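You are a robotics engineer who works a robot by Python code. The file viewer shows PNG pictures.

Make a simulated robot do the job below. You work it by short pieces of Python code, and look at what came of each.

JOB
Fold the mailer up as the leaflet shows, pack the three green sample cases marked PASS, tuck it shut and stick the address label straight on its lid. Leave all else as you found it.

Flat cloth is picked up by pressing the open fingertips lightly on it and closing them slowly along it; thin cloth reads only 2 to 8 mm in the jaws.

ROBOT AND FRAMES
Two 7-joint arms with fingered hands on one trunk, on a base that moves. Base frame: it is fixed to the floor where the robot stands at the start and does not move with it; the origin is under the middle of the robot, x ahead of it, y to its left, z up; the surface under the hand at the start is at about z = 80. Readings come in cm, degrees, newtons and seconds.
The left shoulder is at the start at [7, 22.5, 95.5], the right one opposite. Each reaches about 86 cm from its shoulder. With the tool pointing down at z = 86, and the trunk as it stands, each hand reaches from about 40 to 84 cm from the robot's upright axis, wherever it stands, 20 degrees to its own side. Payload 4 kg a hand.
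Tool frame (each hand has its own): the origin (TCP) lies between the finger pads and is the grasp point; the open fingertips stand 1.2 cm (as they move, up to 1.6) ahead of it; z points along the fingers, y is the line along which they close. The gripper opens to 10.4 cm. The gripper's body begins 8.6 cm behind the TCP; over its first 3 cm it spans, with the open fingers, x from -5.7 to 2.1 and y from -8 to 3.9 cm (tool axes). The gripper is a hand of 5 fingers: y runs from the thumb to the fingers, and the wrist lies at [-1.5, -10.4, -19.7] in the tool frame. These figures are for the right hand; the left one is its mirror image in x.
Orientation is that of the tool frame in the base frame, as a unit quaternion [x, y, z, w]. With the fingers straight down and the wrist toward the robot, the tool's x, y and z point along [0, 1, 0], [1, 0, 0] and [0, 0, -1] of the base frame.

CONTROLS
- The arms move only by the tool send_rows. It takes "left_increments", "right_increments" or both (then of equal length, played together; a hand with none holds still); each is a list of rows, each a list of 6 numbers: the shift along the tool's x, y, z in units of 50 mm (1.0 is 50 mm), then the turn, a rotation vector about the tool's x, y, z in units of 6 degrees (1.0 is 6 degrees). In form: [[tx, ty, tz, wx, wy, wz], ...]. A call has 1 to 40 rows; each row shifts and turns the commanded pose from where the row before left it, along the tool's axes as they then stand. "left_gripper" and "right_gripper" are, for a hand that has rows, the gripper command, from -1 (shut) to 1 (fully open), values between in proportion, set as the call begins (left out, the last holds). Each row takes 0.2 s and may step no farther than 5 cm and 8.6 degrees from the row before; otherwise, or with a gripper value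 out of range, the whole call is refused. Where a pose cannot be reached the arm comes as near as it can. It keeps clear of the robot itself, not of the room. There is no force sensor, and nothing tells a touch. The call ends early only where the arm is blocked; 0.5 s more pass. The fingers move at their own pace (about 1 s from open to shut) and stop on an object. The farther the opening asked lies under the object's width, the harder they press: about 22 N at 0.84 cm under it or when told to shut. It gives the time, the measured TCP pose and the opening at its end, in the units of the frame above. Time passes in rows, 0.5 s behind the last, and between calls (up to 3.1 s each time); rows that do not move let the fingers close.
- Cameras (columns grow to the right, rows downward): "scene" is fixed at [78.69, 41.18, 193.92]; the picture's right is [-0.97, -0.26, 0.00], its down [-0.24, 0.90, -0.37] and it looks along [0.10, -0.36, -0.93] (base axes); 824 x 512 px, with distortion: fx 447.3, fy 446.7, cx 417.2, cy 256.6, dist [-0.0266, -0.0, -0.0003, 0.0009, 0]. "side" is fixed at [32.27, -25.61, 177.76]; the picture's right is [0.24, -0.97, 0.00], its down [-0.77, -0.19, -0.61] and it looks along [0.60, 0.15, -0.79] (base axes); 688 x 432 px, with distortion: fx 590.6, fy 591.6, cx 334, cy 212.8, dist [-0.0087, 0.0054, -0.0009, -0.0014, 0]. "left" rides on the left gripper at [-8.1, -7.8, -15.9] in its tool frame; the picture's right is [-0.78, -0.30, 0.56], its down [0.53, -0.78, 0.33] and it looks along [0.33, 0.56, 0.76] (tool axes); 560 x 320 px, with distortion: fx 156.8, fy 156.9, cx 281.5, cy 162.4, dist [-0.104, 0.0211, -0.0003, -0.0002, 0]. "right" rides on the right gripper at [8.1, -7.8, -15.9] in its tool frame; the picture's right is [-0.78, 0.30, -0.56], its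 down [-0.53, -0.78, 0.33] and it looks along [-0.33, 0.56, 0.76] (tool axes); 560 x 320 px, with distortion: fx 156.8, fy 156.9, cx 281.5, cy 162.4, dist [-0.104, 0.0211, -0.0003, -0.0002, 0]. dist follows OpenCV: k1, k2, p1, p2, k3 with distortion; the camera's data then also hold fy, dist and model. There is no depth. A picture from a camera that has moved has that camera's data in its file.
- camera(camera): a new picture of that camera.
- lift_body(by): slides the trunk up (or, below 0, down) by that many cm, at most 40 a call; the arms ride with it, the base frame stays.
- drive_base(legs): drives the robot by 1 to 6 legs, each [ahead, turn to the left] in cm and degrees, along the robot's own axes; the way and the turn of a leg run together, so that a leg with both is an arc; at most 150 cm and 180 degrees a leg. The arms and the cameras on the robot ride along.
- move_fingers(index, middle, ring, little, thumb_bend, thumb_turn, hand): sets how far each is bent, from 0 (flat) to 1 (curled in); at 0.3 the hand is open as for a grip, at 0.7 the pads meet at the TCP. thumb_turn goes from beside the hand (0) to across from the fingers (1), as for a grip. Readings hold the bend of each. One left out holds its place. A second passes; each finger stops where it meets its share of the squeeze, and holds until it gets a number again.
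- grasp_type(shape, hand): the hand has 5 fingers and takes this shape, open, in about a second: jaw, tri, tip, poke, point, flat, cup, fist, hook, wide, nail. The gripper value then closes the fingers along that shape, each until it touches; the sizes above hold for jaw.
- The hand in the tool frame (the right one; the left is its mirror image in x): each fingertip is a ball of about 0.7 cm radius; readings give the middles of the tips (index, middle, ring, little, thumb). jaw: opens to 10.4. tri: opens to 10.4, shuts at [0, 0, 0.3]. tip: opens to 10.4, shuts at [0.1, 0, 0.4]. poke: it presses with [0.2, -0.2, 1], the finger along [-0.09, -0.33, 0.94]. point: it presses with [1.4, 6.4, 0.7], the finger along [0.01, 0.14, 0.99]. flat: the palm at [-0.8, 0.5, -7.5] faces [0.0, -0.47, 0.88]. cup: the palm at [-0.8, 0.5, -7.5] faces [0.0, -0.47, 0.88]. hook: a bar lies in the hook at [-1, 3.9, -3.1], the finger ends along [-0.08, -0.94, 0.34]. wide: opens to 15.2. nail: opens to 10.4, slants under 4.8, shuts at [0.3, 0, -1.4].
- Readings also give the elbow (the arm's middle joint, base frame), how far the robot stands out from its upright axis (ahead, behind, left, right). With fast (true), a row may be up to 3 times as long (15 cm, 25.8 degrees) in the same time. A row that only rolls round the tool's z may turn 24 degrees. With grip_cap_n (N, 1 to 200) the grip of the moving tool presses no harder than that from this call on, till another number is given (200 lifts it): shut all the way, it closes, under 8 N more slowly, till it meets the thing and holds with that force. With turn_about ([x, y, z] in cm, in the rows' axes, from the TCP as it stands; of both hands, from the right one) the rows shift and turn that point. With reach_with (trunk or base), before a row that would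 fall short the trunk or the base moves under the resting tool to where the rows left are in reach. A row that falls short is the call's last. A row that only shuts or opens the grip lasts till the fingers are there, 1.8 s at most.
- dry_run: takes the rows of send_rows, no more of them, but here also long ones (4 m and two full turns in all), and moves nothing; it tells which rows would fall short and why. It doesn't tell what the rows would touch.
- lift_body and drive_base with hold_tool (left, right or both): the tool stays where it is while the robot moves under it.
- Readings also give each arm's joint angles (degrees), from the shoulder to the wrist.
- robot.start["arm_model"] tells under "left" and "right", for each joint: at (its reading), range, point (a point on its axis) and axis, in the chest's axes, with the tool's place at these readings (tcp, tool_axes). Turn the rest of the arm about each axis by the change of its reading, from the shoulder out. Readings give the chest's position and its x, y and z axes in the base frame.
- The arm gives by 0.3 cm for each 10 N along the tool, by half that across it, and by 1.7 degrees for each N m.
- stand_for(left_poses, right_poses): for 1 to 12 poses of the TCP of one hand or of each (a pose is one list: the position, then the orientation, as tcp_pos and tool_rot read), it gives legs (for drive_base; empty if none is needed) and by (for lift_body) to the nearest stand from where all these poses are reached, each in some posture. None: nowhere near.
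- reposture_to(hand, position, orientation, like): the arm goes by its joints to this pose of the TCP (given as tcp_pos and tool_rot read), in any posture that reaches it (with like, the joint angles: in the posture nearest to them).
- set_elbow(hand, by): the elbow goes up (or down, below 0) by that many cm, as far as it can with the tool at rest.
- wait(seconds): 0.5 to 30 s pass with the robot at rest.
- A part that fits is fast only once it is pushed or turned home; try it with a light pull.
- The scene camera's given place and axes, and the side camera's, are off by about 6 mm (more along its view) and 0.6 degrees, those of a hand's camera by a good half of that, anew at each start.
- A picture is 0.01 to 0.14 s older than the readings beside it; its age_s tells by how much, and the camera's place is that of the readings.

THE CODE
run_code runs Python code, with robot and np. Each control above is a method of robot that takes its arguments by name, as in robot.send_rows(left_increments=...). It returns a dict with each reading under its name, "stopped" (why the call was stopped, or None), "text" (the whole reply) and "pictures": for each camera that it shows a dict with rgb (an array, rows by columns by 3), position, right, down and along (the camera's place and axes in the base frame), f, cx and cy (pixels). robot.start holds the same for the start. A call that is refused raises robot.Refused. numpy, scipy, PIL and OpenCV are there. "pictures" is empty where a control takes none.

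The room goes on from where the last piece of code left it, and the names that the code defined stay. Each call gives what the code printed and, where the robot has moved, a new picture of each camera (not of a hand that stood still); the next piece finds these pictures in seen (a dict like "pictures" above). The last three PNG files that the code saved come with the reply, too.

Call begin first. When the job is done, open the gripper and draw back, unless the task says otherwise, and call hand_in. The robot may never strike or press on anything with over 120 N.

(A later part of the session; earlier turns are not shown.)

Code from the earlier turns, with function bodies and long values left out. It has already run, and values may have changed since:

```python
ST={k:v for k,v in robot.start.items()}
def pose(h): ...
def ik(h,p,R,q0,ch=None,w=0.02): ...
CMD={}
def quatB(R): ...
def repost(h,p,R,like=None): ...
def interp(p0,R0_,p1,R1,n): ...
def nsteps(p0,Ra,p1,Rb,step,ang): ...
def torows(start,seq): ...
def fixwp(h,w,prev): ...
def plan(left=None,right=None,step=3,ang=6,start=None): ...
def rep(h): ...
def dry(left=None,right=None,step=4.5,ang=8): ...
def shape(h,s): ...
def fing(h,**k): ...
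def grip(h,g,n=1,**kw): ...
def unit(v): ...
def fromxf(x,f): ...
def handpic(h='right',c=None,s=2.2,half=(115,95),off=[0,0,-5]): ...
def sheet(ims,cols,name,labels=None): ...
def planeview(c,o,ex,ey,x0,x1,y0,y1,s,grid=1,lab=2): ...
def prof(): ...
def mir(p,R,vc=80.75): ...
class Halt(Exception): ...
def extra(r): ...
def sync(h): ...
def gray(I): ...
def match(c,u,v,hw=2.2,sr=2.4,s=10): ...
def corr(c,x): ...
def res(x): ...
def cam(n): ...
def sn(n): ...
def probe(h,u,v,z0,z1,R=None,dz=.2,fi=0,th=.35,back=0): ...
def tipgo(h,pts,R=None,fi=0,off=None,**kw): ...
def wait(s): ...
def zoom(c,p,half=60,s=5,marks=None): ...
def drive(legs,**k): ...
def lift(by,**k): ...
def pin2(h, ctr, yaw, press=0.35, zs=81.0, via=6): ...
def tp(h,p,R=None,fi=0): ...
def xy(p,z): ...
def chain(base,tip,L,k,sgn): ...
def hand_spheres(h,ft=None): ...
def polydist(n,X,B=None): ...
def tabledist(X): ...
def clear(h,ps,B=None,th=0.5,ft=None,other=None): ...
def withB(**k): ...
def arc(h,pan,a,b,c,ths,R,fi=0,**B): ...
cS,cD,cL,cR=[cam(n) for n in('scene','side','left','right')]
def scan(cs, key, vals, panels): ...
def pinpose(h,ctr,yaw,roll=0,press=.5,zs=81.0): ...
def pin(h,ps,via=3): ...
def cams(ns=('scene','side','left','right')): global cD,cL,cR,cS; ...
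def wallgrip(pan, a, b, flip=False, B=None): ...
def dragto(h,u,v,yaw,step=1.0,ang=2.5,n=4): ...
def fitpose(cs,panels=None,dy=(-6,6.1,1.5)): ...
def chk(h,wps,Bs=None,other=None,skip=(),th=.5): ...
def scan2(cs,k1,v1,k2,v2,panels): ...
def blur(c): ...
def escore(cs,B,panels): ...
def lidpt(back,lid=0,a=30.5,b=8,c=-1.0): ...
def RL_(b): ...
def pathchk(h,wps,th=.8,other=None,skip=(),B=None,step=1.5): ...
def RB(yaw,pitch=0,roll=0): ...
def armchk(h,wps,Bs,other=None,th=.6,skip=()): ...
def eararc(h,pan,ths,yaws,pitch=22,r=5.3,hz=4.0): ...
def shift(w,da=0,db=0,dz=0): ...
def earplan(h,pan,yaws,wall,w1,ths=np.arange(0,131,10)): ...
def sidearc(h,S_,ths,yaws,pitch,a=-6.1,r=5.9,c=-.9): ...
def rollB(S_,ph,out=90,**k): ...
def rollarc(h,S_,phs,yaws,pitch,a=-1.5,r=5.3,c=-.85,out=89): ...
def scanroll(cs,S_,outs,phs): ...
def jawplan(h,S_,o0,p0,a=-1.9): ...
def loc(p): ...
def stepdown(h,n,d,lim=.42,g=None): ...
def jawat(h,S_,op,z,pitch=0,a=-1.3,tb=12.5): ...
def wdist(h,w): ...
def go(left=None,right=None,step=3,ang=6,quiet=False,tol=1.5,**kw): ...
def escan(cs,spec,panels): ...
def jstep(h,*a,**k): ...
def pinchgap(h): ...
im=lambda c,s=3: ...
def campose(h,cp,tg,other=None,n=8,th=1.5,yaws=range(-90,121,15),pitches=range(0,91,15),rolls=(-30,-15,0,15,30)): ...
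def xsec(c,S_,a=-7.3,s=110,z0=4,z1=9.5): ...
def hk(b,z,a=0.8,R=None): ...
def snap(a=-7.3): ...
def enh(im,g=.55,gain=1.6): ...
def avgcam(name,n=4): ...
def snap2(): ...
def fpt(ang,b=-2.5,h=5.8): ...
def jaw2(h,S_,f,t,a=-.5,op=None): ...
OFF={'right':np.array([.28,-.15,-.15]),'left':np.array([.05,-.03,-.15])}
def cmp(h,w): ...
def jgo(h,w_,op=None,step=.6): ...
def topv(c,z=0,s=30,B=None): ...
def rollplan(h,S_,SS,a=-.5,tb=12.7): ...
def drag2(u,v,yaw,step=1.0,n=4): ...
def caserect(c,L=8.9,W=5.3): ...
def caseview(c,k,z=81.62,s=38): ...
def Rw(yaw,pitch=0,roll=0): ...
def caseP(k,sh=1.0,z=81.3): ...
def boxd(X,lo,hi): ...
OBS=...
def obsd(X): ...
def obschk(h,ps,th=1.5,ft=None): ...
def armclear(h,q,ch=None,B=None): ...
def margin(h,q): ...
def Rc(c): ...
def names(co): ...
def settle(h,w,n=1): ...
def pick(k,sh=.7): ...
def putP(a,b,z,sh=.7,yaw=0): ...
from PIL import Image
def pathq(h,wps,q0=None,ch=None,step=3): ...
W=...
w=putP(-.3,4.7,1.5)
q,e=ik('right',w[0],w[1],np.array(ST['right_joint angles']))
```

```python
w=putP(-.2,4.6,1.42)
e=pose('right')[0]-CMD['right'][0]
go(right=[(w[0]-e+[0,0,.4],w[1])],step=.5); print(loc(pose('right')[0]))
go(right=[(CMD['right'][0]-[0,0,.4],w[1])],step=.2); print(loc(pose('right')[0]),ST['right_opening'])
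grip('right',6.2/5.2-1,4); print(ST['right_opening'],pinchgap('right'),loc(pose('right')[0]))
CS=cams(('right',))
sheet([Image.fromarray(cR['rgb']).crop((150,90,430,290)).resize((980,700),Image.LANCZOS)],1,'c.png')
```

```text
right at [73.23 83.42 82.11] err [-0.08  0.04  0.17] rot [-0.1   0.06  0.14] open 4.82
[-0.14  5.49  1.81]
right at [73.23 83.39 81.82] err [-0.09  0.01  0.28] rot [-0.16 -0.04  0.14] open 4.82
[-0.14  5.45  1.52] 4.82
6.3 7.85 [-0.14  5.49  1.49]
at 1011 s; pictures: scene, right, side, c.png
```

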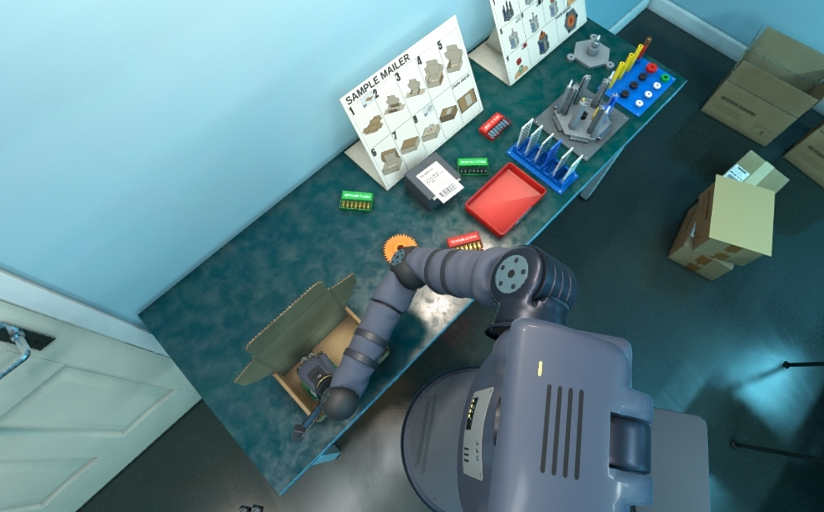

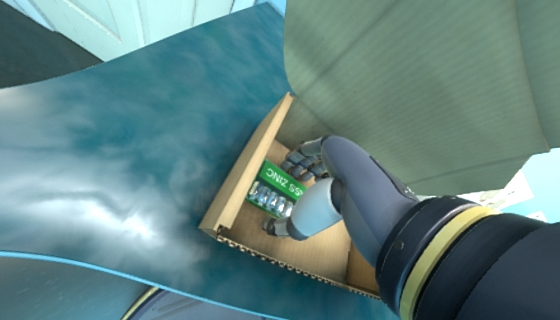

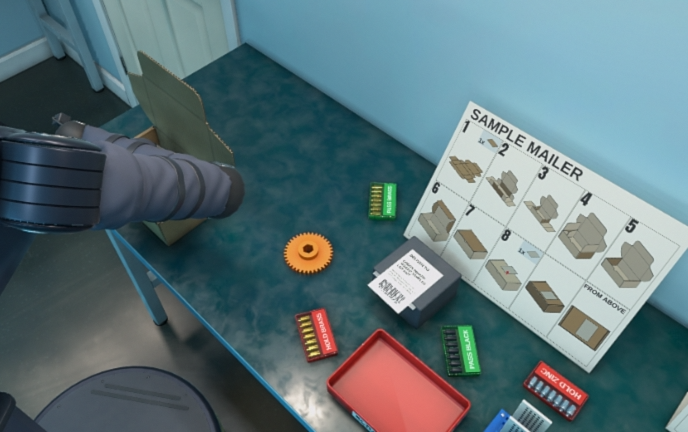

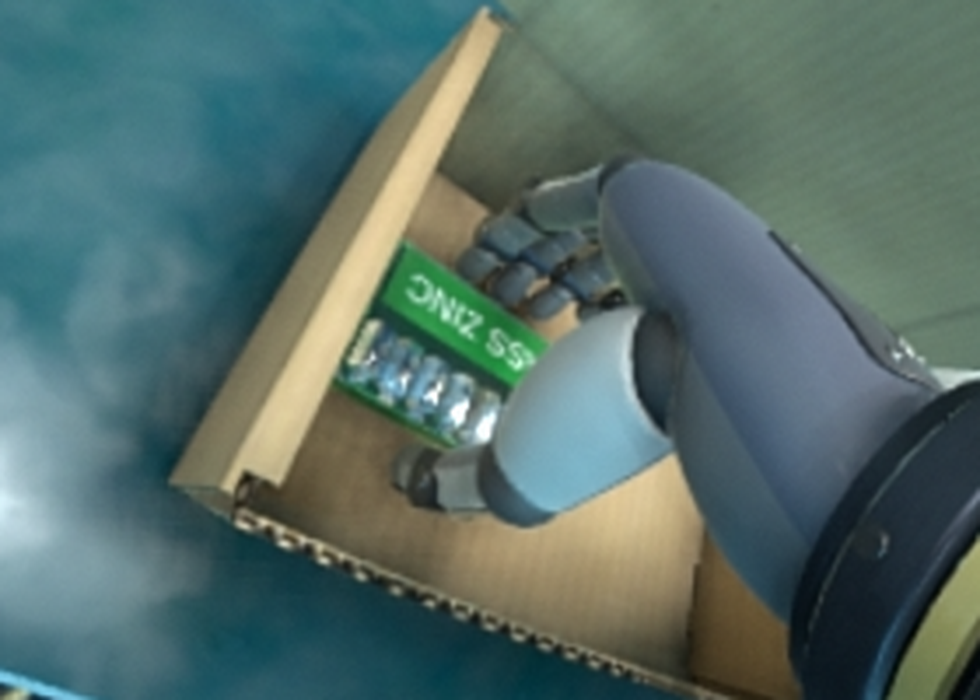

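```python
go(right=[(CMD['right'][0]+[0,0,3],CMD['right'][1])],step=1,quiet=True)
go(right=[putP(-.5,4.7,13)],step=2,quiet=True)
WB=[(np.array([72.5,78,95.]),Rw(15)),(np.array([72.5,70,95.]),Rw(55)),(np.array([73,60,95.]),Rw(85)),(np.array([75,50,95.]),Rw(85)),(np.array([84,45,95.]),Rw(50))]
pathchk('right',WB,th=2,other=pose('left'))
go(right=WB,step=3,ang=7)
CS=cams()
P,R=caseP('brass',1.3,81.42)
for z in (0,2.2,6,12): print(z,obschk('right',(P+[0,0,z],R),th=3))
W2=[(np.array([96,46,95.]),Rw(-20)),(P+[0,0,8],R)]
dry(right=W2); print([ (o) for o in pathq('right',W2)[::2]])
sheet([topv(cS,1.55),caseview(cS,'brass'),caseview(cD,'brass')],3,'c.png')
```

```text
right 33 {('middle2', 'lid'): (1.9, 0), ('middle1', 'lid'): (1.9, 0)}
right at [84.04 44.78 95.24] err [ 0.04 -0.22  0.24] rot [0.37 0.31 0.2 ] open 6.3
0 {}
2.2 {}
6 {}
12 {}
every row is in reach
right fingertips at the last pose, as now bent (base frame): [[114.4, -18.5, 89.2], [112.7, -18.8, 89.2], [111.0, -19.2, 89.5], [109.7, -19.5, 90.8], [112.5, -11.0, 89.3]]
[(33, np.float64(0.0), (4, 20), ('label', 22.8)), (33, np.float64(0.0), (4, 20), ('dustR', 22.2)), (34, np.float64(0.0), (4, 21), ('dustR', 20.0)), (36, np.float64(0.0), (4, 24), ('dustR', 17.7)), (38, np.float64(0.0), (4, 30), ('dustR', 16.0)), (45, np.float64(0.0), (6, 37), ('dustR', 15.1)), (52, np.float64(0.0), (6, 34), ('dustR', 16.8))]
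at 1019 s; pictures: scene, right, side
```

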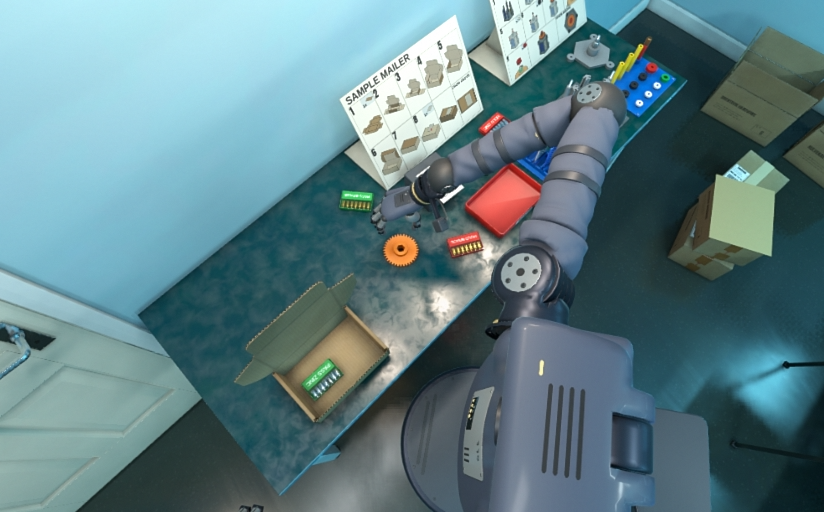

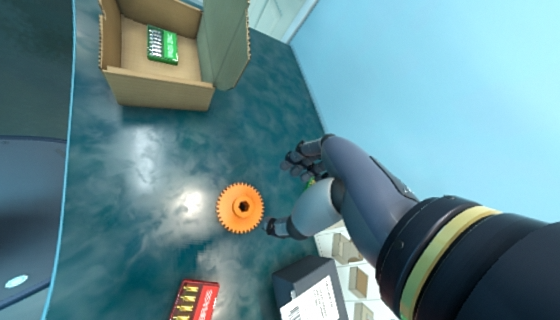

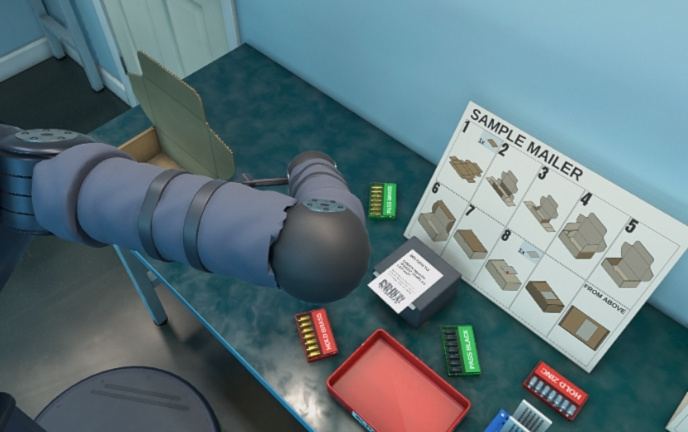

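```python
grip('right',7.4/5.2-1,2)
P,R=caseP('brass',1.0,81.42)
for z in (0,2.2,6,12): print(z,obschk('right',(P+[0,0,z],R),th=4))
print(OBS)
go(right=[(np.array([96,46,95.]),Rw(-20)),(P+[0,0,9],R)],step=2.5,ang=7,quiet=True)
go(right=[(P+[0,0,5],R)],step=1.5)
CS=cams(('scene','side','right'))
ims=[caseview(cR,'brass'),caseview(cD,'brass')]
print([i.size for i in ims])
sheet(ims,2,'c.png')
```

```text
0 {('little3', 'leaf'): 2.5}
2.2 {('little3', 'leaf'): 2.5}
6 {('little3', 'leaf'): 2.8}
12 {}
{'disp': ([86.3, 18.5, 80], [99, 30.5, 88.6]), 'label': ([82.5, 20.5, 87.5], [87, 29, 88.8]), 'tray': ([67, 0.5, 80], [82, 22.8, 83]), 'gear': ([79, 39, 80], [90, 50, 83]), 'rack': ([64, -11, 80], [86, -1, 95]), 'holdB': ([67.5, 25, 80], [78.5, 36, 81.8]), 'holdZ': ([91, -11, 80], [97.5, -0.5, 81.8])}
right at [105.22  43.63  86.6 ] err [0.05 0.14 0.18] rot [0.19 0.13 0.48] open 7.47
[(608, 608), (608, 608)]
at 1024 s; pictures: scene, right, side, c.png
```

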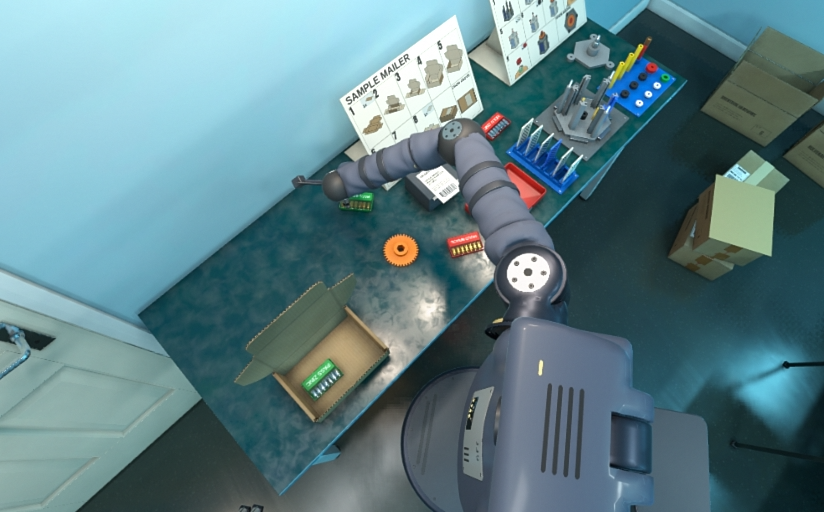

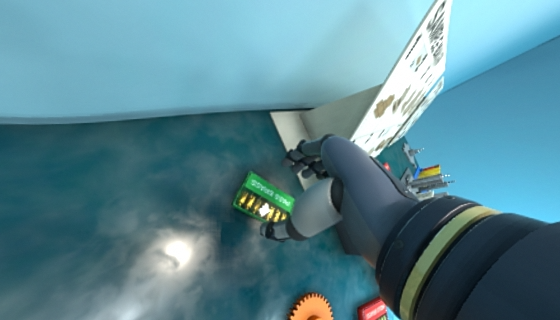

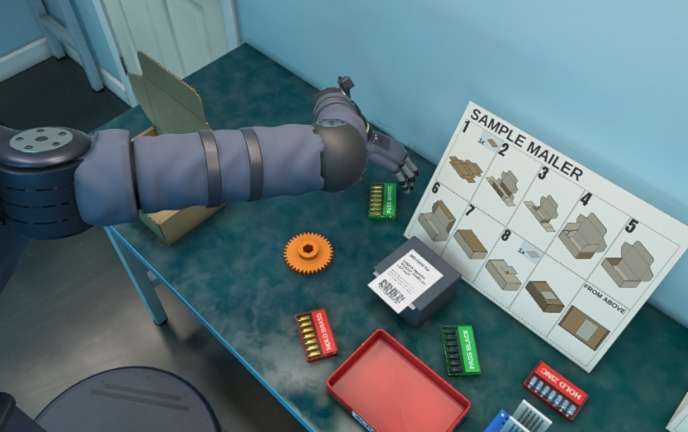

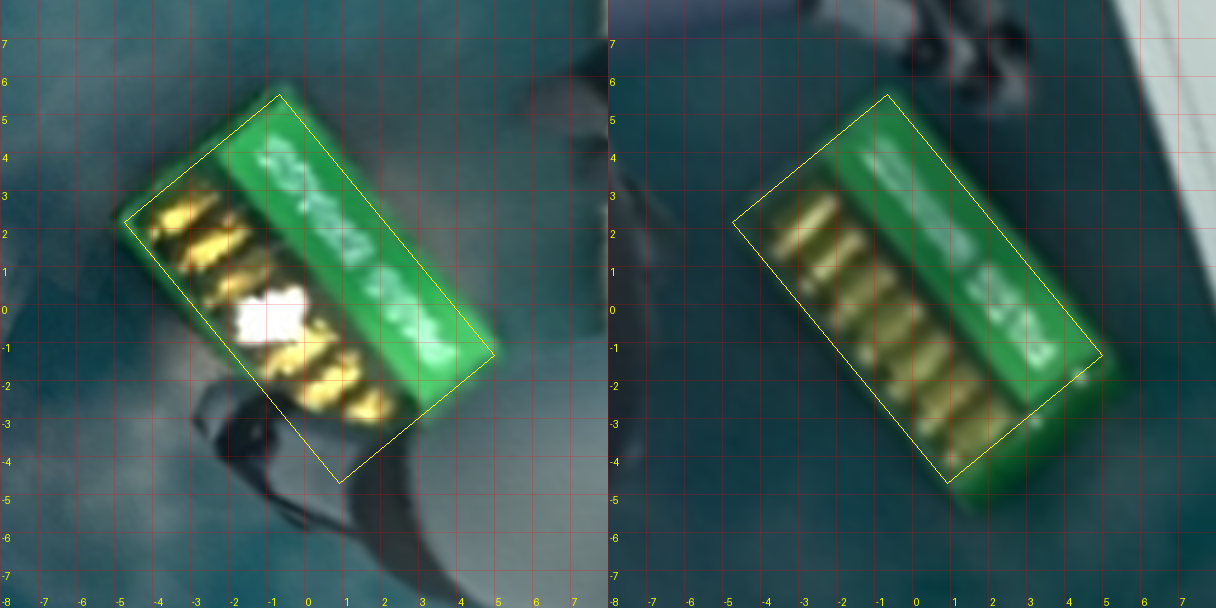

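```python
OFF['right']=np.array([0,-.1,0.])
P,R=pick('brass',1.0)
CS=cams(('right',))
sheet([Image.fromarray(cR['rgb']).crop((150,90,430,290)).resize((980,700),Image.LANCZOS)],1,'c.png')
```

```text
right at [105.15  43.33  81.51] err [-0.02 -0.05  0.09] rot [0.19 0.13 0.48] open 7.47
tips z [81.09 81.06 81.4  82.87 81.27] off [-0.02 -0.15  0.09]
open 4.87 6.62 [[0.48, 3.36, 0.43], [-1.12, 3.19, 0.4], [-2.82, 3.19, 0.0], [-4.25, 2.84, -1.17], [0.08, -3.34, 0.33]]
right at [105.21  43.37  87.04] err [ 0.04 -0.02  0.12] rot [0.19 0.13 0.48] open 4.84
open 4.84 6.5
at 1030 s; pictures: scene, right, side, c.png
```

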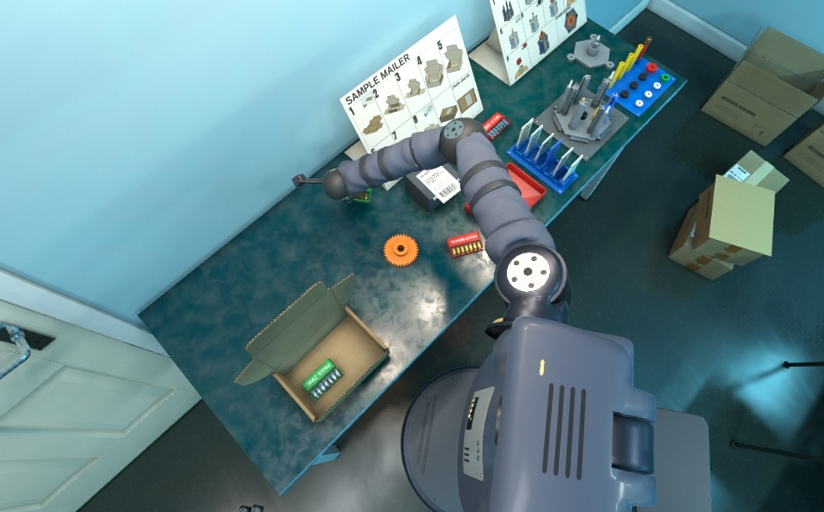

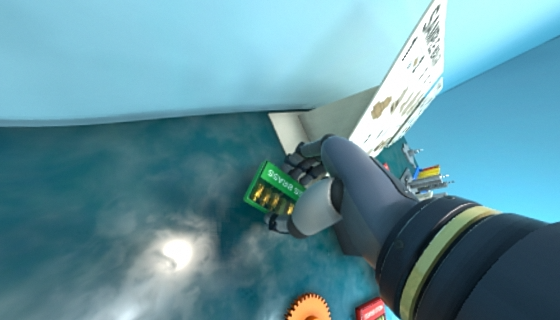

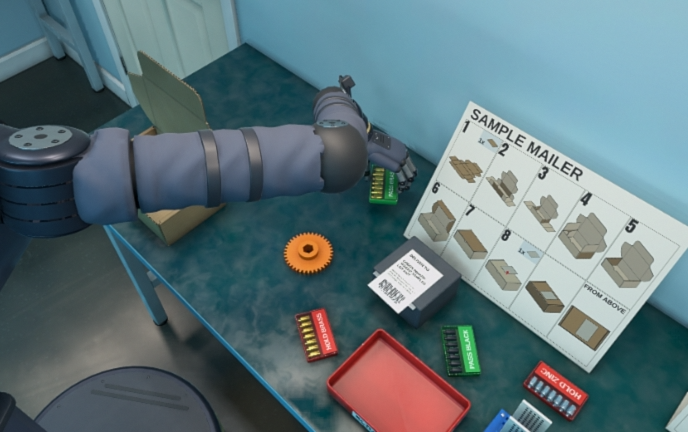

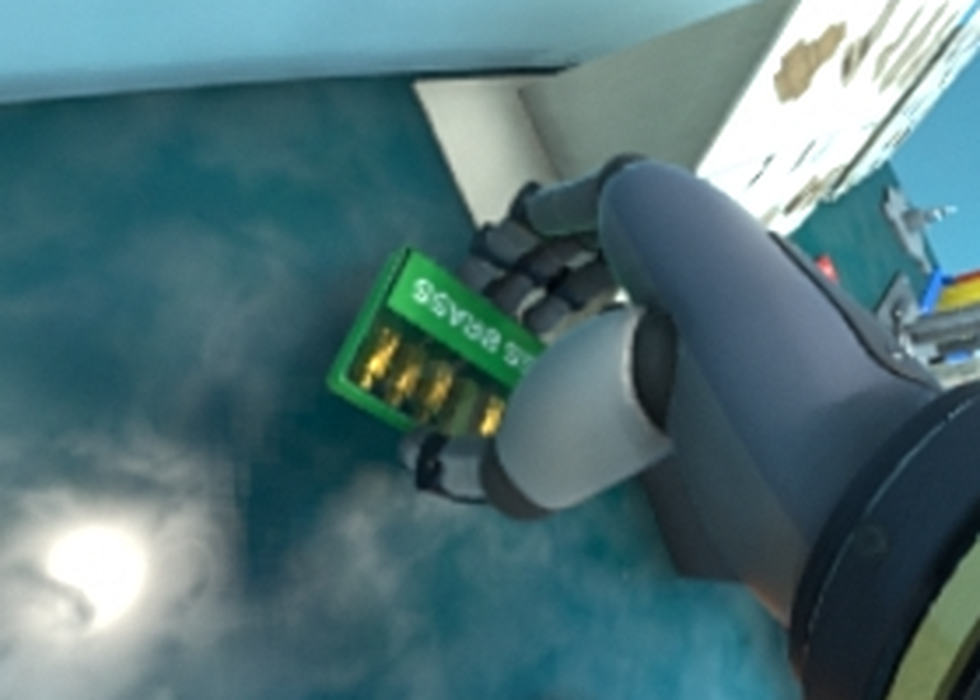

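```python
im0=topv(cam('scene'),1.6,s=30)
Wf=[(np.array([84,45,95.]),Rw(50)),(np.array([75,50,95.]),Rw(85)),(np.array([73,60,95.]),Rw(85)),(np.array([72.5,69,95.]),Rw(55)),(np.array([72.5,75,95.]),Rw(15)),putP(-.5,-4.7,12,1.0)]
W=[(CMD['right'][0]+[-2,2,5],CMD['right'][1]),(np.array([96,46,95.]),Rw(-20))]+Wf
pathchk('right',W,th=2.5,other=pose('left'))
print([round(wdist('right',w)) for w in W], round(wdist('right',putP(0,-4.7,1.5))))
go(right=W,step=2.5,ang=6)
print(ST['right_joint angles'],pinchgap('right'))
CS=cams(('right',))
print(im0.size)
im1=topv(cR,1.6,s=30)
sheet([im0,im1],1,'c.png')
p,R=pose('right')
planeview(cR,p+[0,0,.1],-R[:,0],R[:,1],-6,6,-5,5,50).save('d.png')
```

```text
right 57 {('middle2', 'lid'): (2.2, 56), ('middle1', 'lid'): (2.2, 56)}
[49, 38, 34, 30, 28, 26, 30, 33] 39
right at [73.05 74.1  92.51] err [ 0.08 -0.13  0.21] rot [0.16 0.04 0.04] open 4.81
[40.8, 33.4, -73.7, 126.4, 12.7, -114.7, 104.3] 6.54
(1320, 660)
at 1040 s; pictures: scene, right, side, c.png, d.png
```

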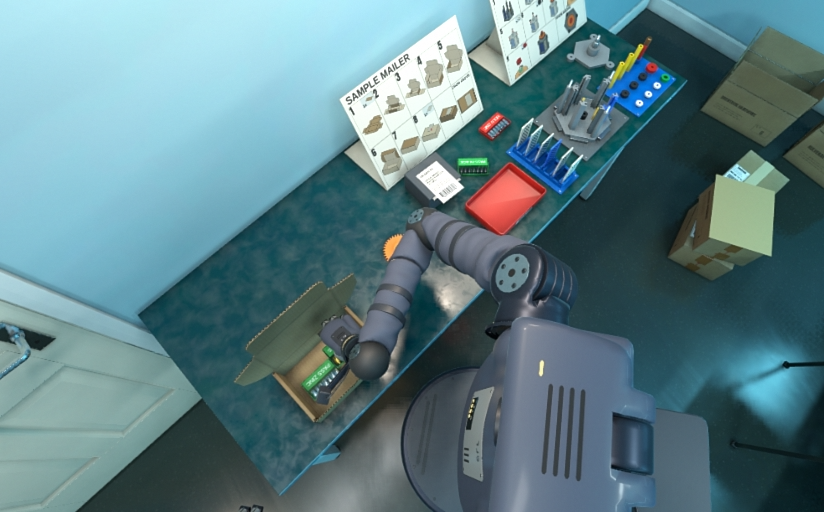

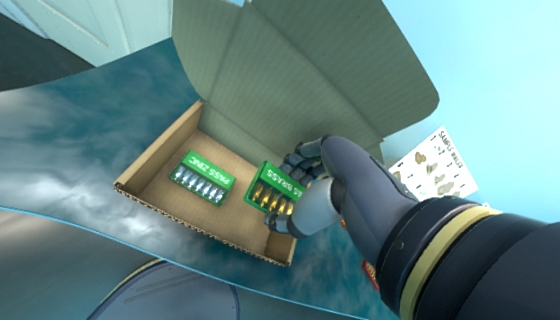

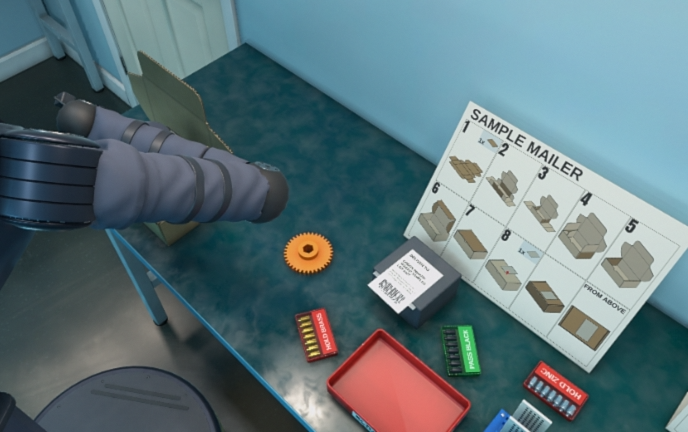

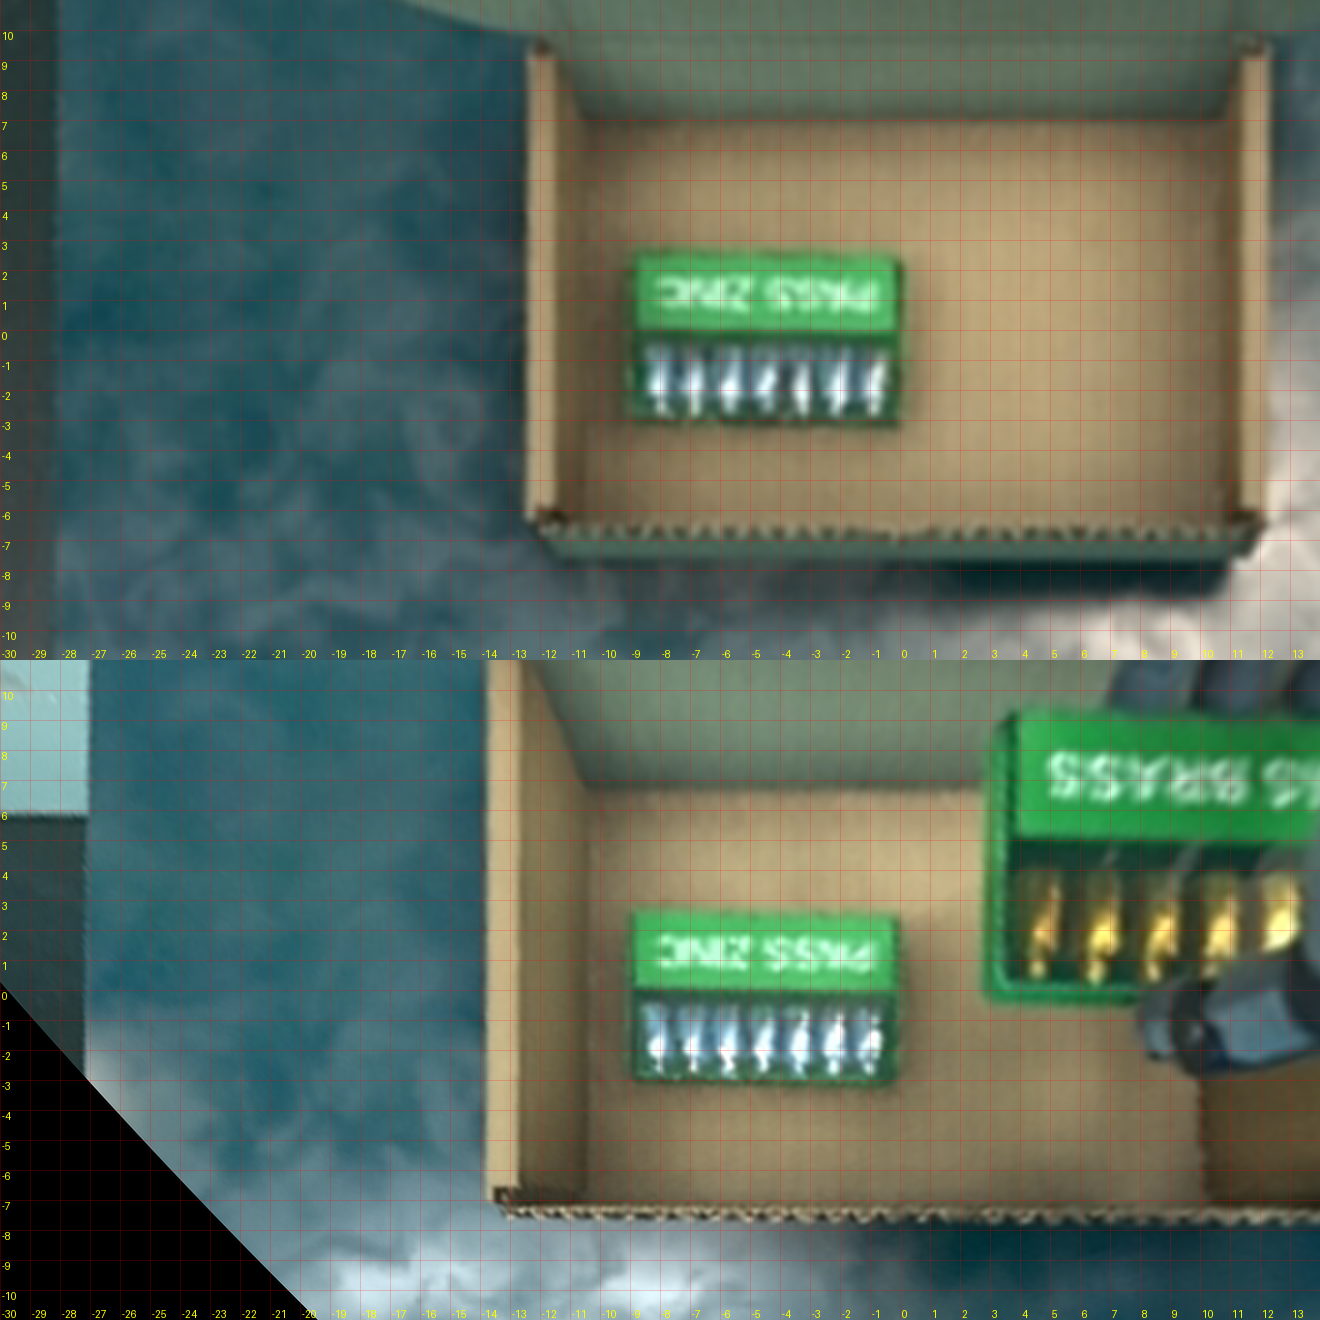

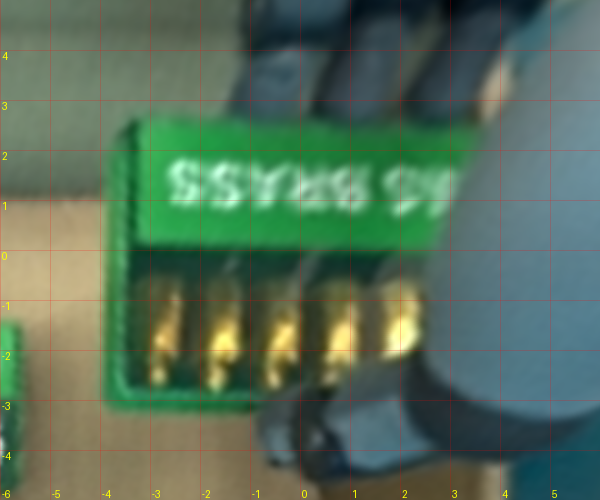

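```python
w=putP(-.2,-4.7,1.42,1.0)
print({k:v for k,v in clear('right',w,th=2).items() if k[1] not in('base','table')})
q,e=ik('right',w[0],w[1],np.array(ST['right_joint angles'])); print(q.round(),e,margin('right',q),armclear('right',q))
go(right=[putP(-.3,-4.7,8,1.)],step=1.5,quiet=True)
go(right=[putP(-.2,-4.7,3.8,1.)],step=1); print(loc(pose('right')[0]))
settle('right',putP(-.2,-4.7,3.8,1.)); print(loc(pose('right')[0]))
CS=cams(('right',))
topv(cR,1.6,s=30).save('c.png')
```

```text
{('thumb1', 'front'): 1.7, ('thumb2', 'front'): 2.0, ('middle2', 'back'): 1.6, ('middle1', 'back'): 1.6, ('little2', 'rimR'): 1.8, ('little1', 'rimR'): 1.7, ('little3', 'inR'): 2.0, ('little2', 'inR'): 1.8, ('little1', 'inR'): 1.7}
[ -4.   7. -32. 112. -30. -88.  63.] 0.0011587298566989718 (6, 27) ('front', 8.7, array([51., 45., 96.]))
right at [73.2  74.19 84.25] err [-0.07 -0.04  0.15] rot [ 0.2  -0.11  0.3 ] open 4.81
[-0.27 -3.74  3.95]
[-0.25 -3.8   3.75]
at 1043 s; pictures: scene, right, side, c.png
```

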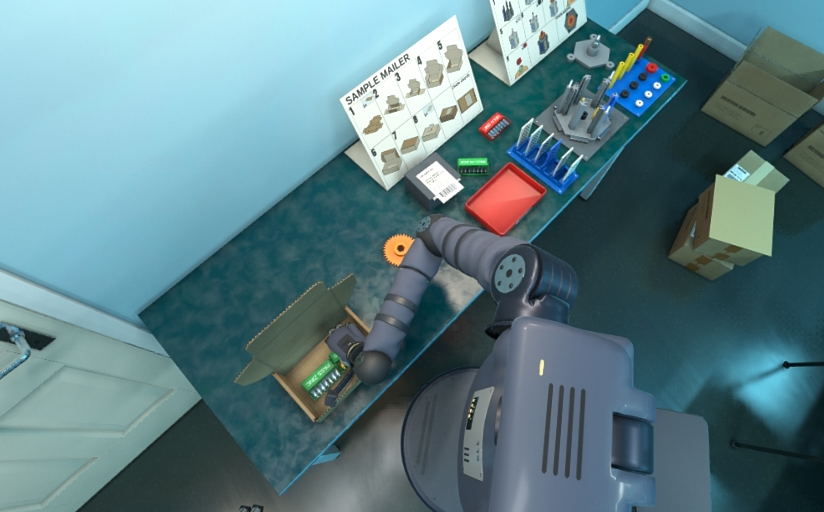

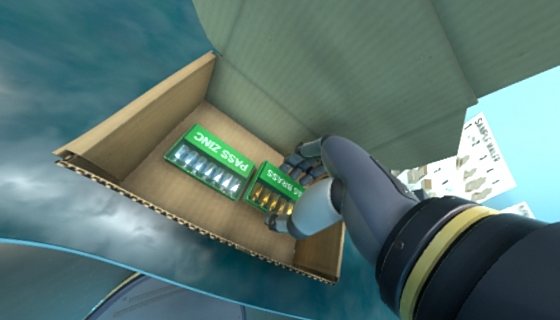

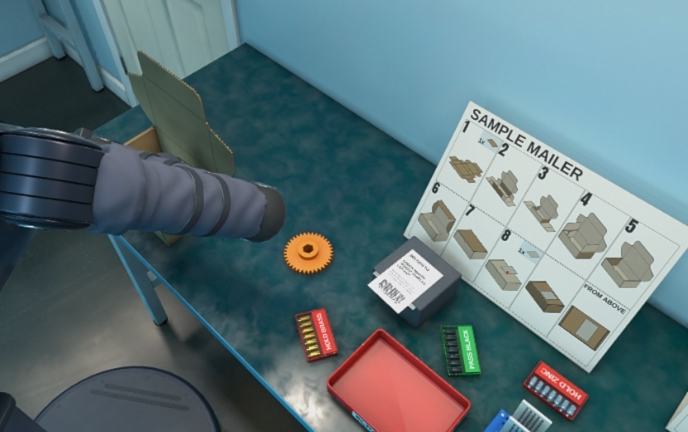

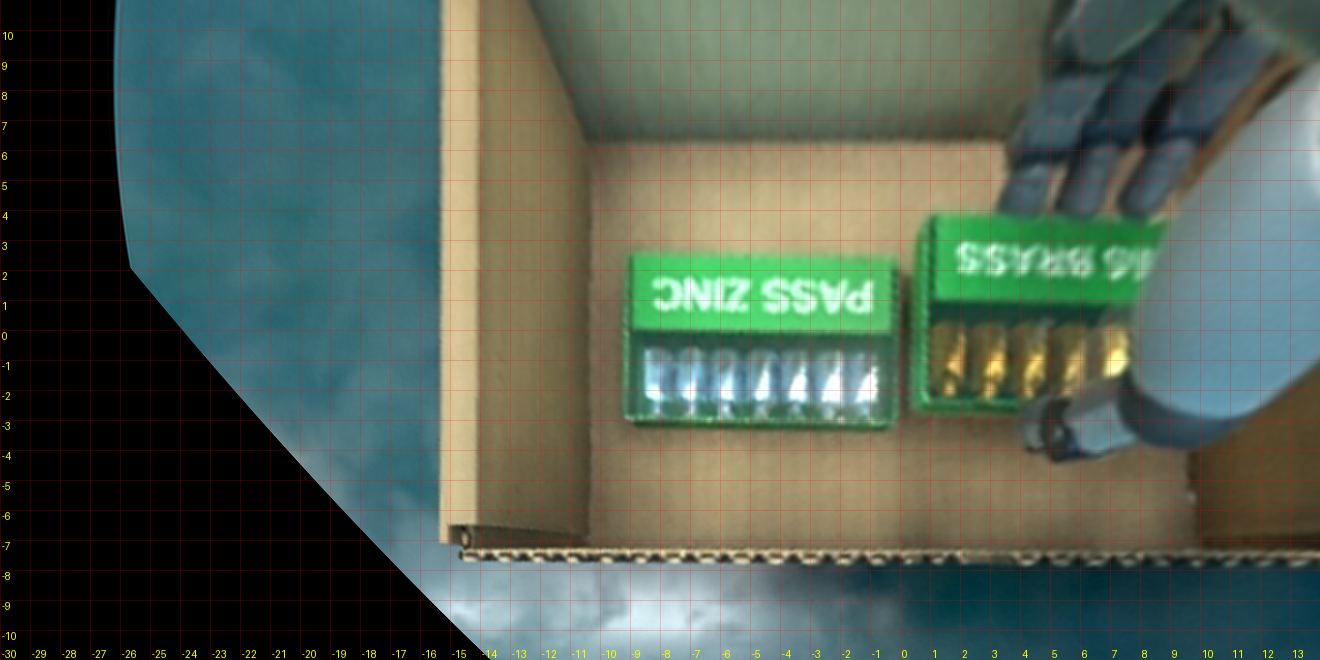

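```python
c0=CMD['right']
go(right=[(c0[0]-[0,0,1.9],c0[1])],step=.5); print(loc(pose('right')[0]))
go(right=[(c0[0]-[0,0,2.35],c0[1])],step=.2); print(loc(pose('right')[0]),ST['right_opening'])
grip('right',6.2/5.2-1,4); print(ST['right_opening'],pinchgap('right'),loc(pose('right')[0]))
go(right=[(CMD['right'][0]+[0,0,3],CMD['right'][1])],step=1,quiet=True)
go(right=[putP(-.6,-4.7,13,1.)],step=2,quiet=True)
CS=cams(('right',))
topv(cR,1.6,s=30).save('c.png')
P,R=caseP('black',.7,81.42)
for z in (0,2.2,6,12): print(z,obschk('right',(P+[0,0,z],R),th=4))
print(P)
```

```text
right at [73.24 74.21 82.19] err [-0.1  -0.07  0.14] rot [ 0.04 -0.16  0.3 ] open 4.81
[-0.23 -3.72  1.89]
right at [73.3  74.27 81.79] err [-0.03 -0.01  0.19] rot [ 0.2  -0.11  0.3 ] open 4.81
[-0.16 -3.66  1.49] 4.81
6.15 7.73 [-0.17 -3.7   1.48]
0 {('thumb1', 'disp'): 2.8, ('thumb2', 'tray'): 3.0}
2.2 {('thumb1', 'disp'): 2.8, ('thumb3', 'tray'): 3.4}
6 {('thumb2', 'disp'): 3.4}
12 {}
[89.04 11.   81.42]
at 1049 s; pictures: scene, right, side, c.png
```

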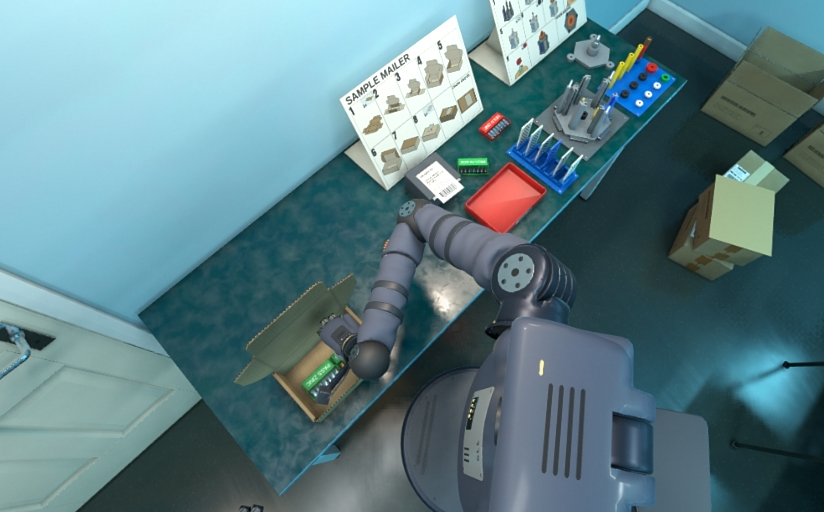

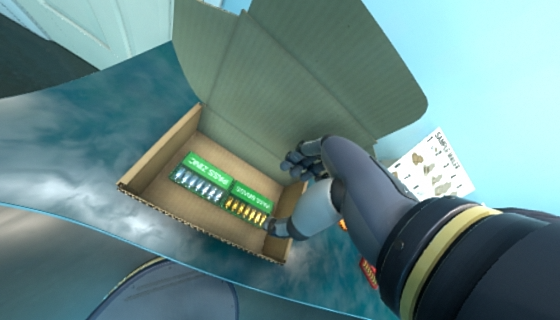

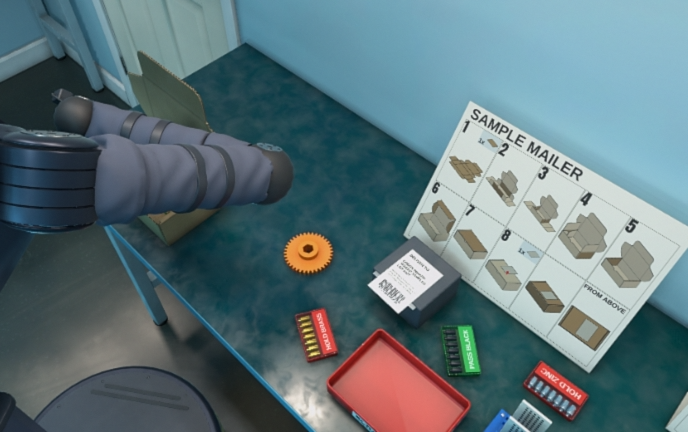

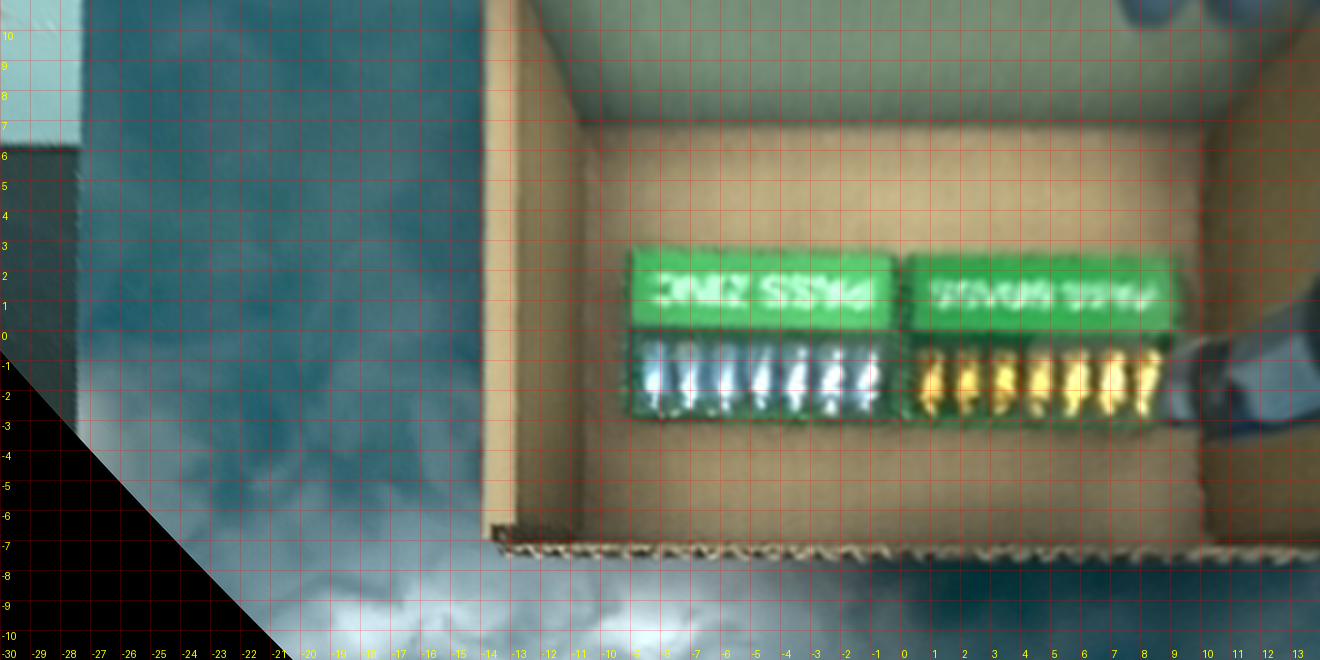

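```python
WB=[(np.array([72.5,73,95.]),Rw(15)),(np.array([72.5,68,95.]),Rw(55)),(np.array([73,60,95.]),Rw(85)),(np.array([75,50,95.]),Rw(85)),(np.array([81,42,96.]),Rw(50))]
pathchk('right',WB,th=2,other=pose('left'))
go(right=WB,step=3,ang=7)
print(ST['right_joint angles'])
P,R=caseP('black',.7,81.42)
W2=[(np.array([84,28,98.]),Rw(0)),(np.array([86,13,98.]),R),(P+[0,0,12],R),(P+[0,0,0],R)]
dry(right=W2); print([ (o) for o in pathq('right',W2)[::2]])
for s in plan(right=W2,step=2,ang=6)['right']:
    o=obschk('right',s,th=3.5)
    if o: print(s[0].round(),o)
```

```text
right 31 {}
right at [80.87 41.95 96.33] err [-0.13 -0.05  0.33] rot [0.35 0.08 0.11] open 6.15
[52.5, 115.9, -94.6, 127.3, 81.4, -12.5, -3.9]
every row is in reach
right fingertips at the last pose, as now bent (base frame): [[84.4, -38.5, 81.1], [82.8, -39.0, 81.1], [81.2, -39.4, 81.5], [79.8, -40.2, 82.7], [81.7, -31.3, 81.3]]
[(32, np.float64(0.0), (4, 17), ('label', 23.8)), (32, np.float64(0.0), (4, 17), ('label', 24.5)), (33, np.float64(0.0), (4, 18), ('label', 25.2)), (33, np.float64(0.0), (4, 20), ('label', 25.7)), (35, np.float64(0.0), (2, 21), ('label', 25.5)), (38, np.float64(0.0), (2, 22), ('label', 25.2)), (41, np.float64(0.0), (2, 24), ('label', 24.8)), (46, np.float64(0.0), (2, 33), ('label', 20.0)), (48, np.float64(0.0), (2, 42), ('label', 14.1)), (51, np.float64(0.0), (7, 27), ('label', 8.3))]
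[89. 11. 87.] {('thumb2', 'disp'): 3.4}
[89. 11. 85.] {('thumb2', 'disp'): 3.2}
[89. 11. 83.] {('thumb1', 'disp'): 2.8, ('thumb3', 'tray'): 3.4}
[89. 11. 81.] {('thumb1', 'disp'): 2.8, ('thumb2', 'tray'): 3.0}
at 1054 s; pictures: scene, right, side
```

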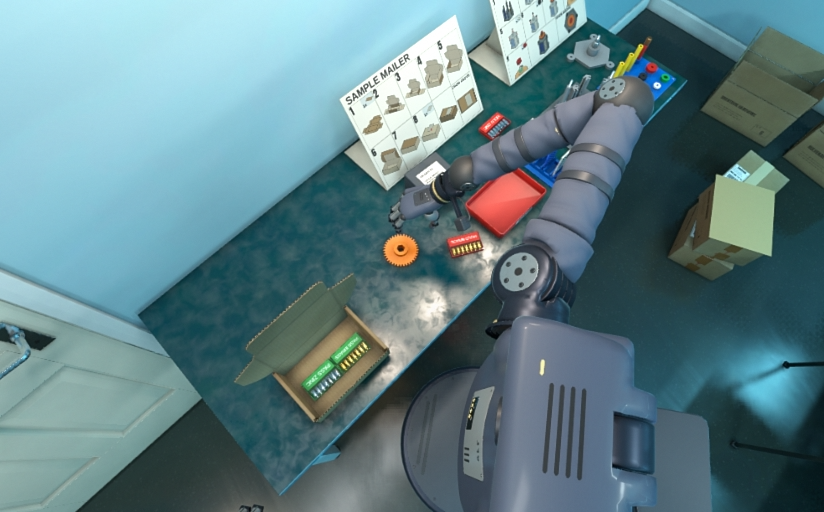

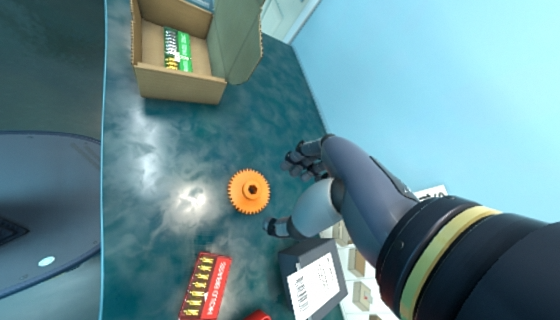

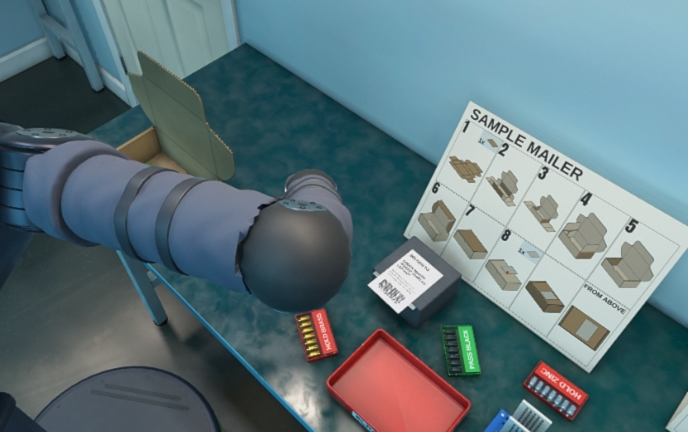

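```python
grip('right',7.2/5.2-1,1)
go(right=W2[:3],step=2.5,ang=6); print(ST['right_joint angles'],armclear('right',np.array(ST['right_joint angles'])))
go(right=[(P+[0,0,6],R)],step=1.5); print(ST['right_joint angles'],armclear('right',np.array(ST['right_joint angles'])))
CS=cams(('scene','side','right'))
sheet([caseview(cR,'black'),caseview(cD,'black')],2,'c.png')
```

```text
right at [89.09 11.1  93.45] err [0.05 0.1  0.03] rot [ 0.12 -0.34  0.1 ] open 7.03
[90.6, 122.1, -116.9, 96.7, 45.4, -47.5, 77.6] ('label', 20.0, array([ 53.,  15., 127.]))
right at [89.32 10.95 87.61] err [ 0.29 -0.06  0.19] rot [ 0.12 -0.34  0.1 ] open 7.03
[95.6, 117.2, -130.7, 90.5, 38.6, -40.6, 87.0] ('label', 14.2, array([ 56.,  15., 125.]))
at 1061 s; pictures: scene, right, side, c.png
```

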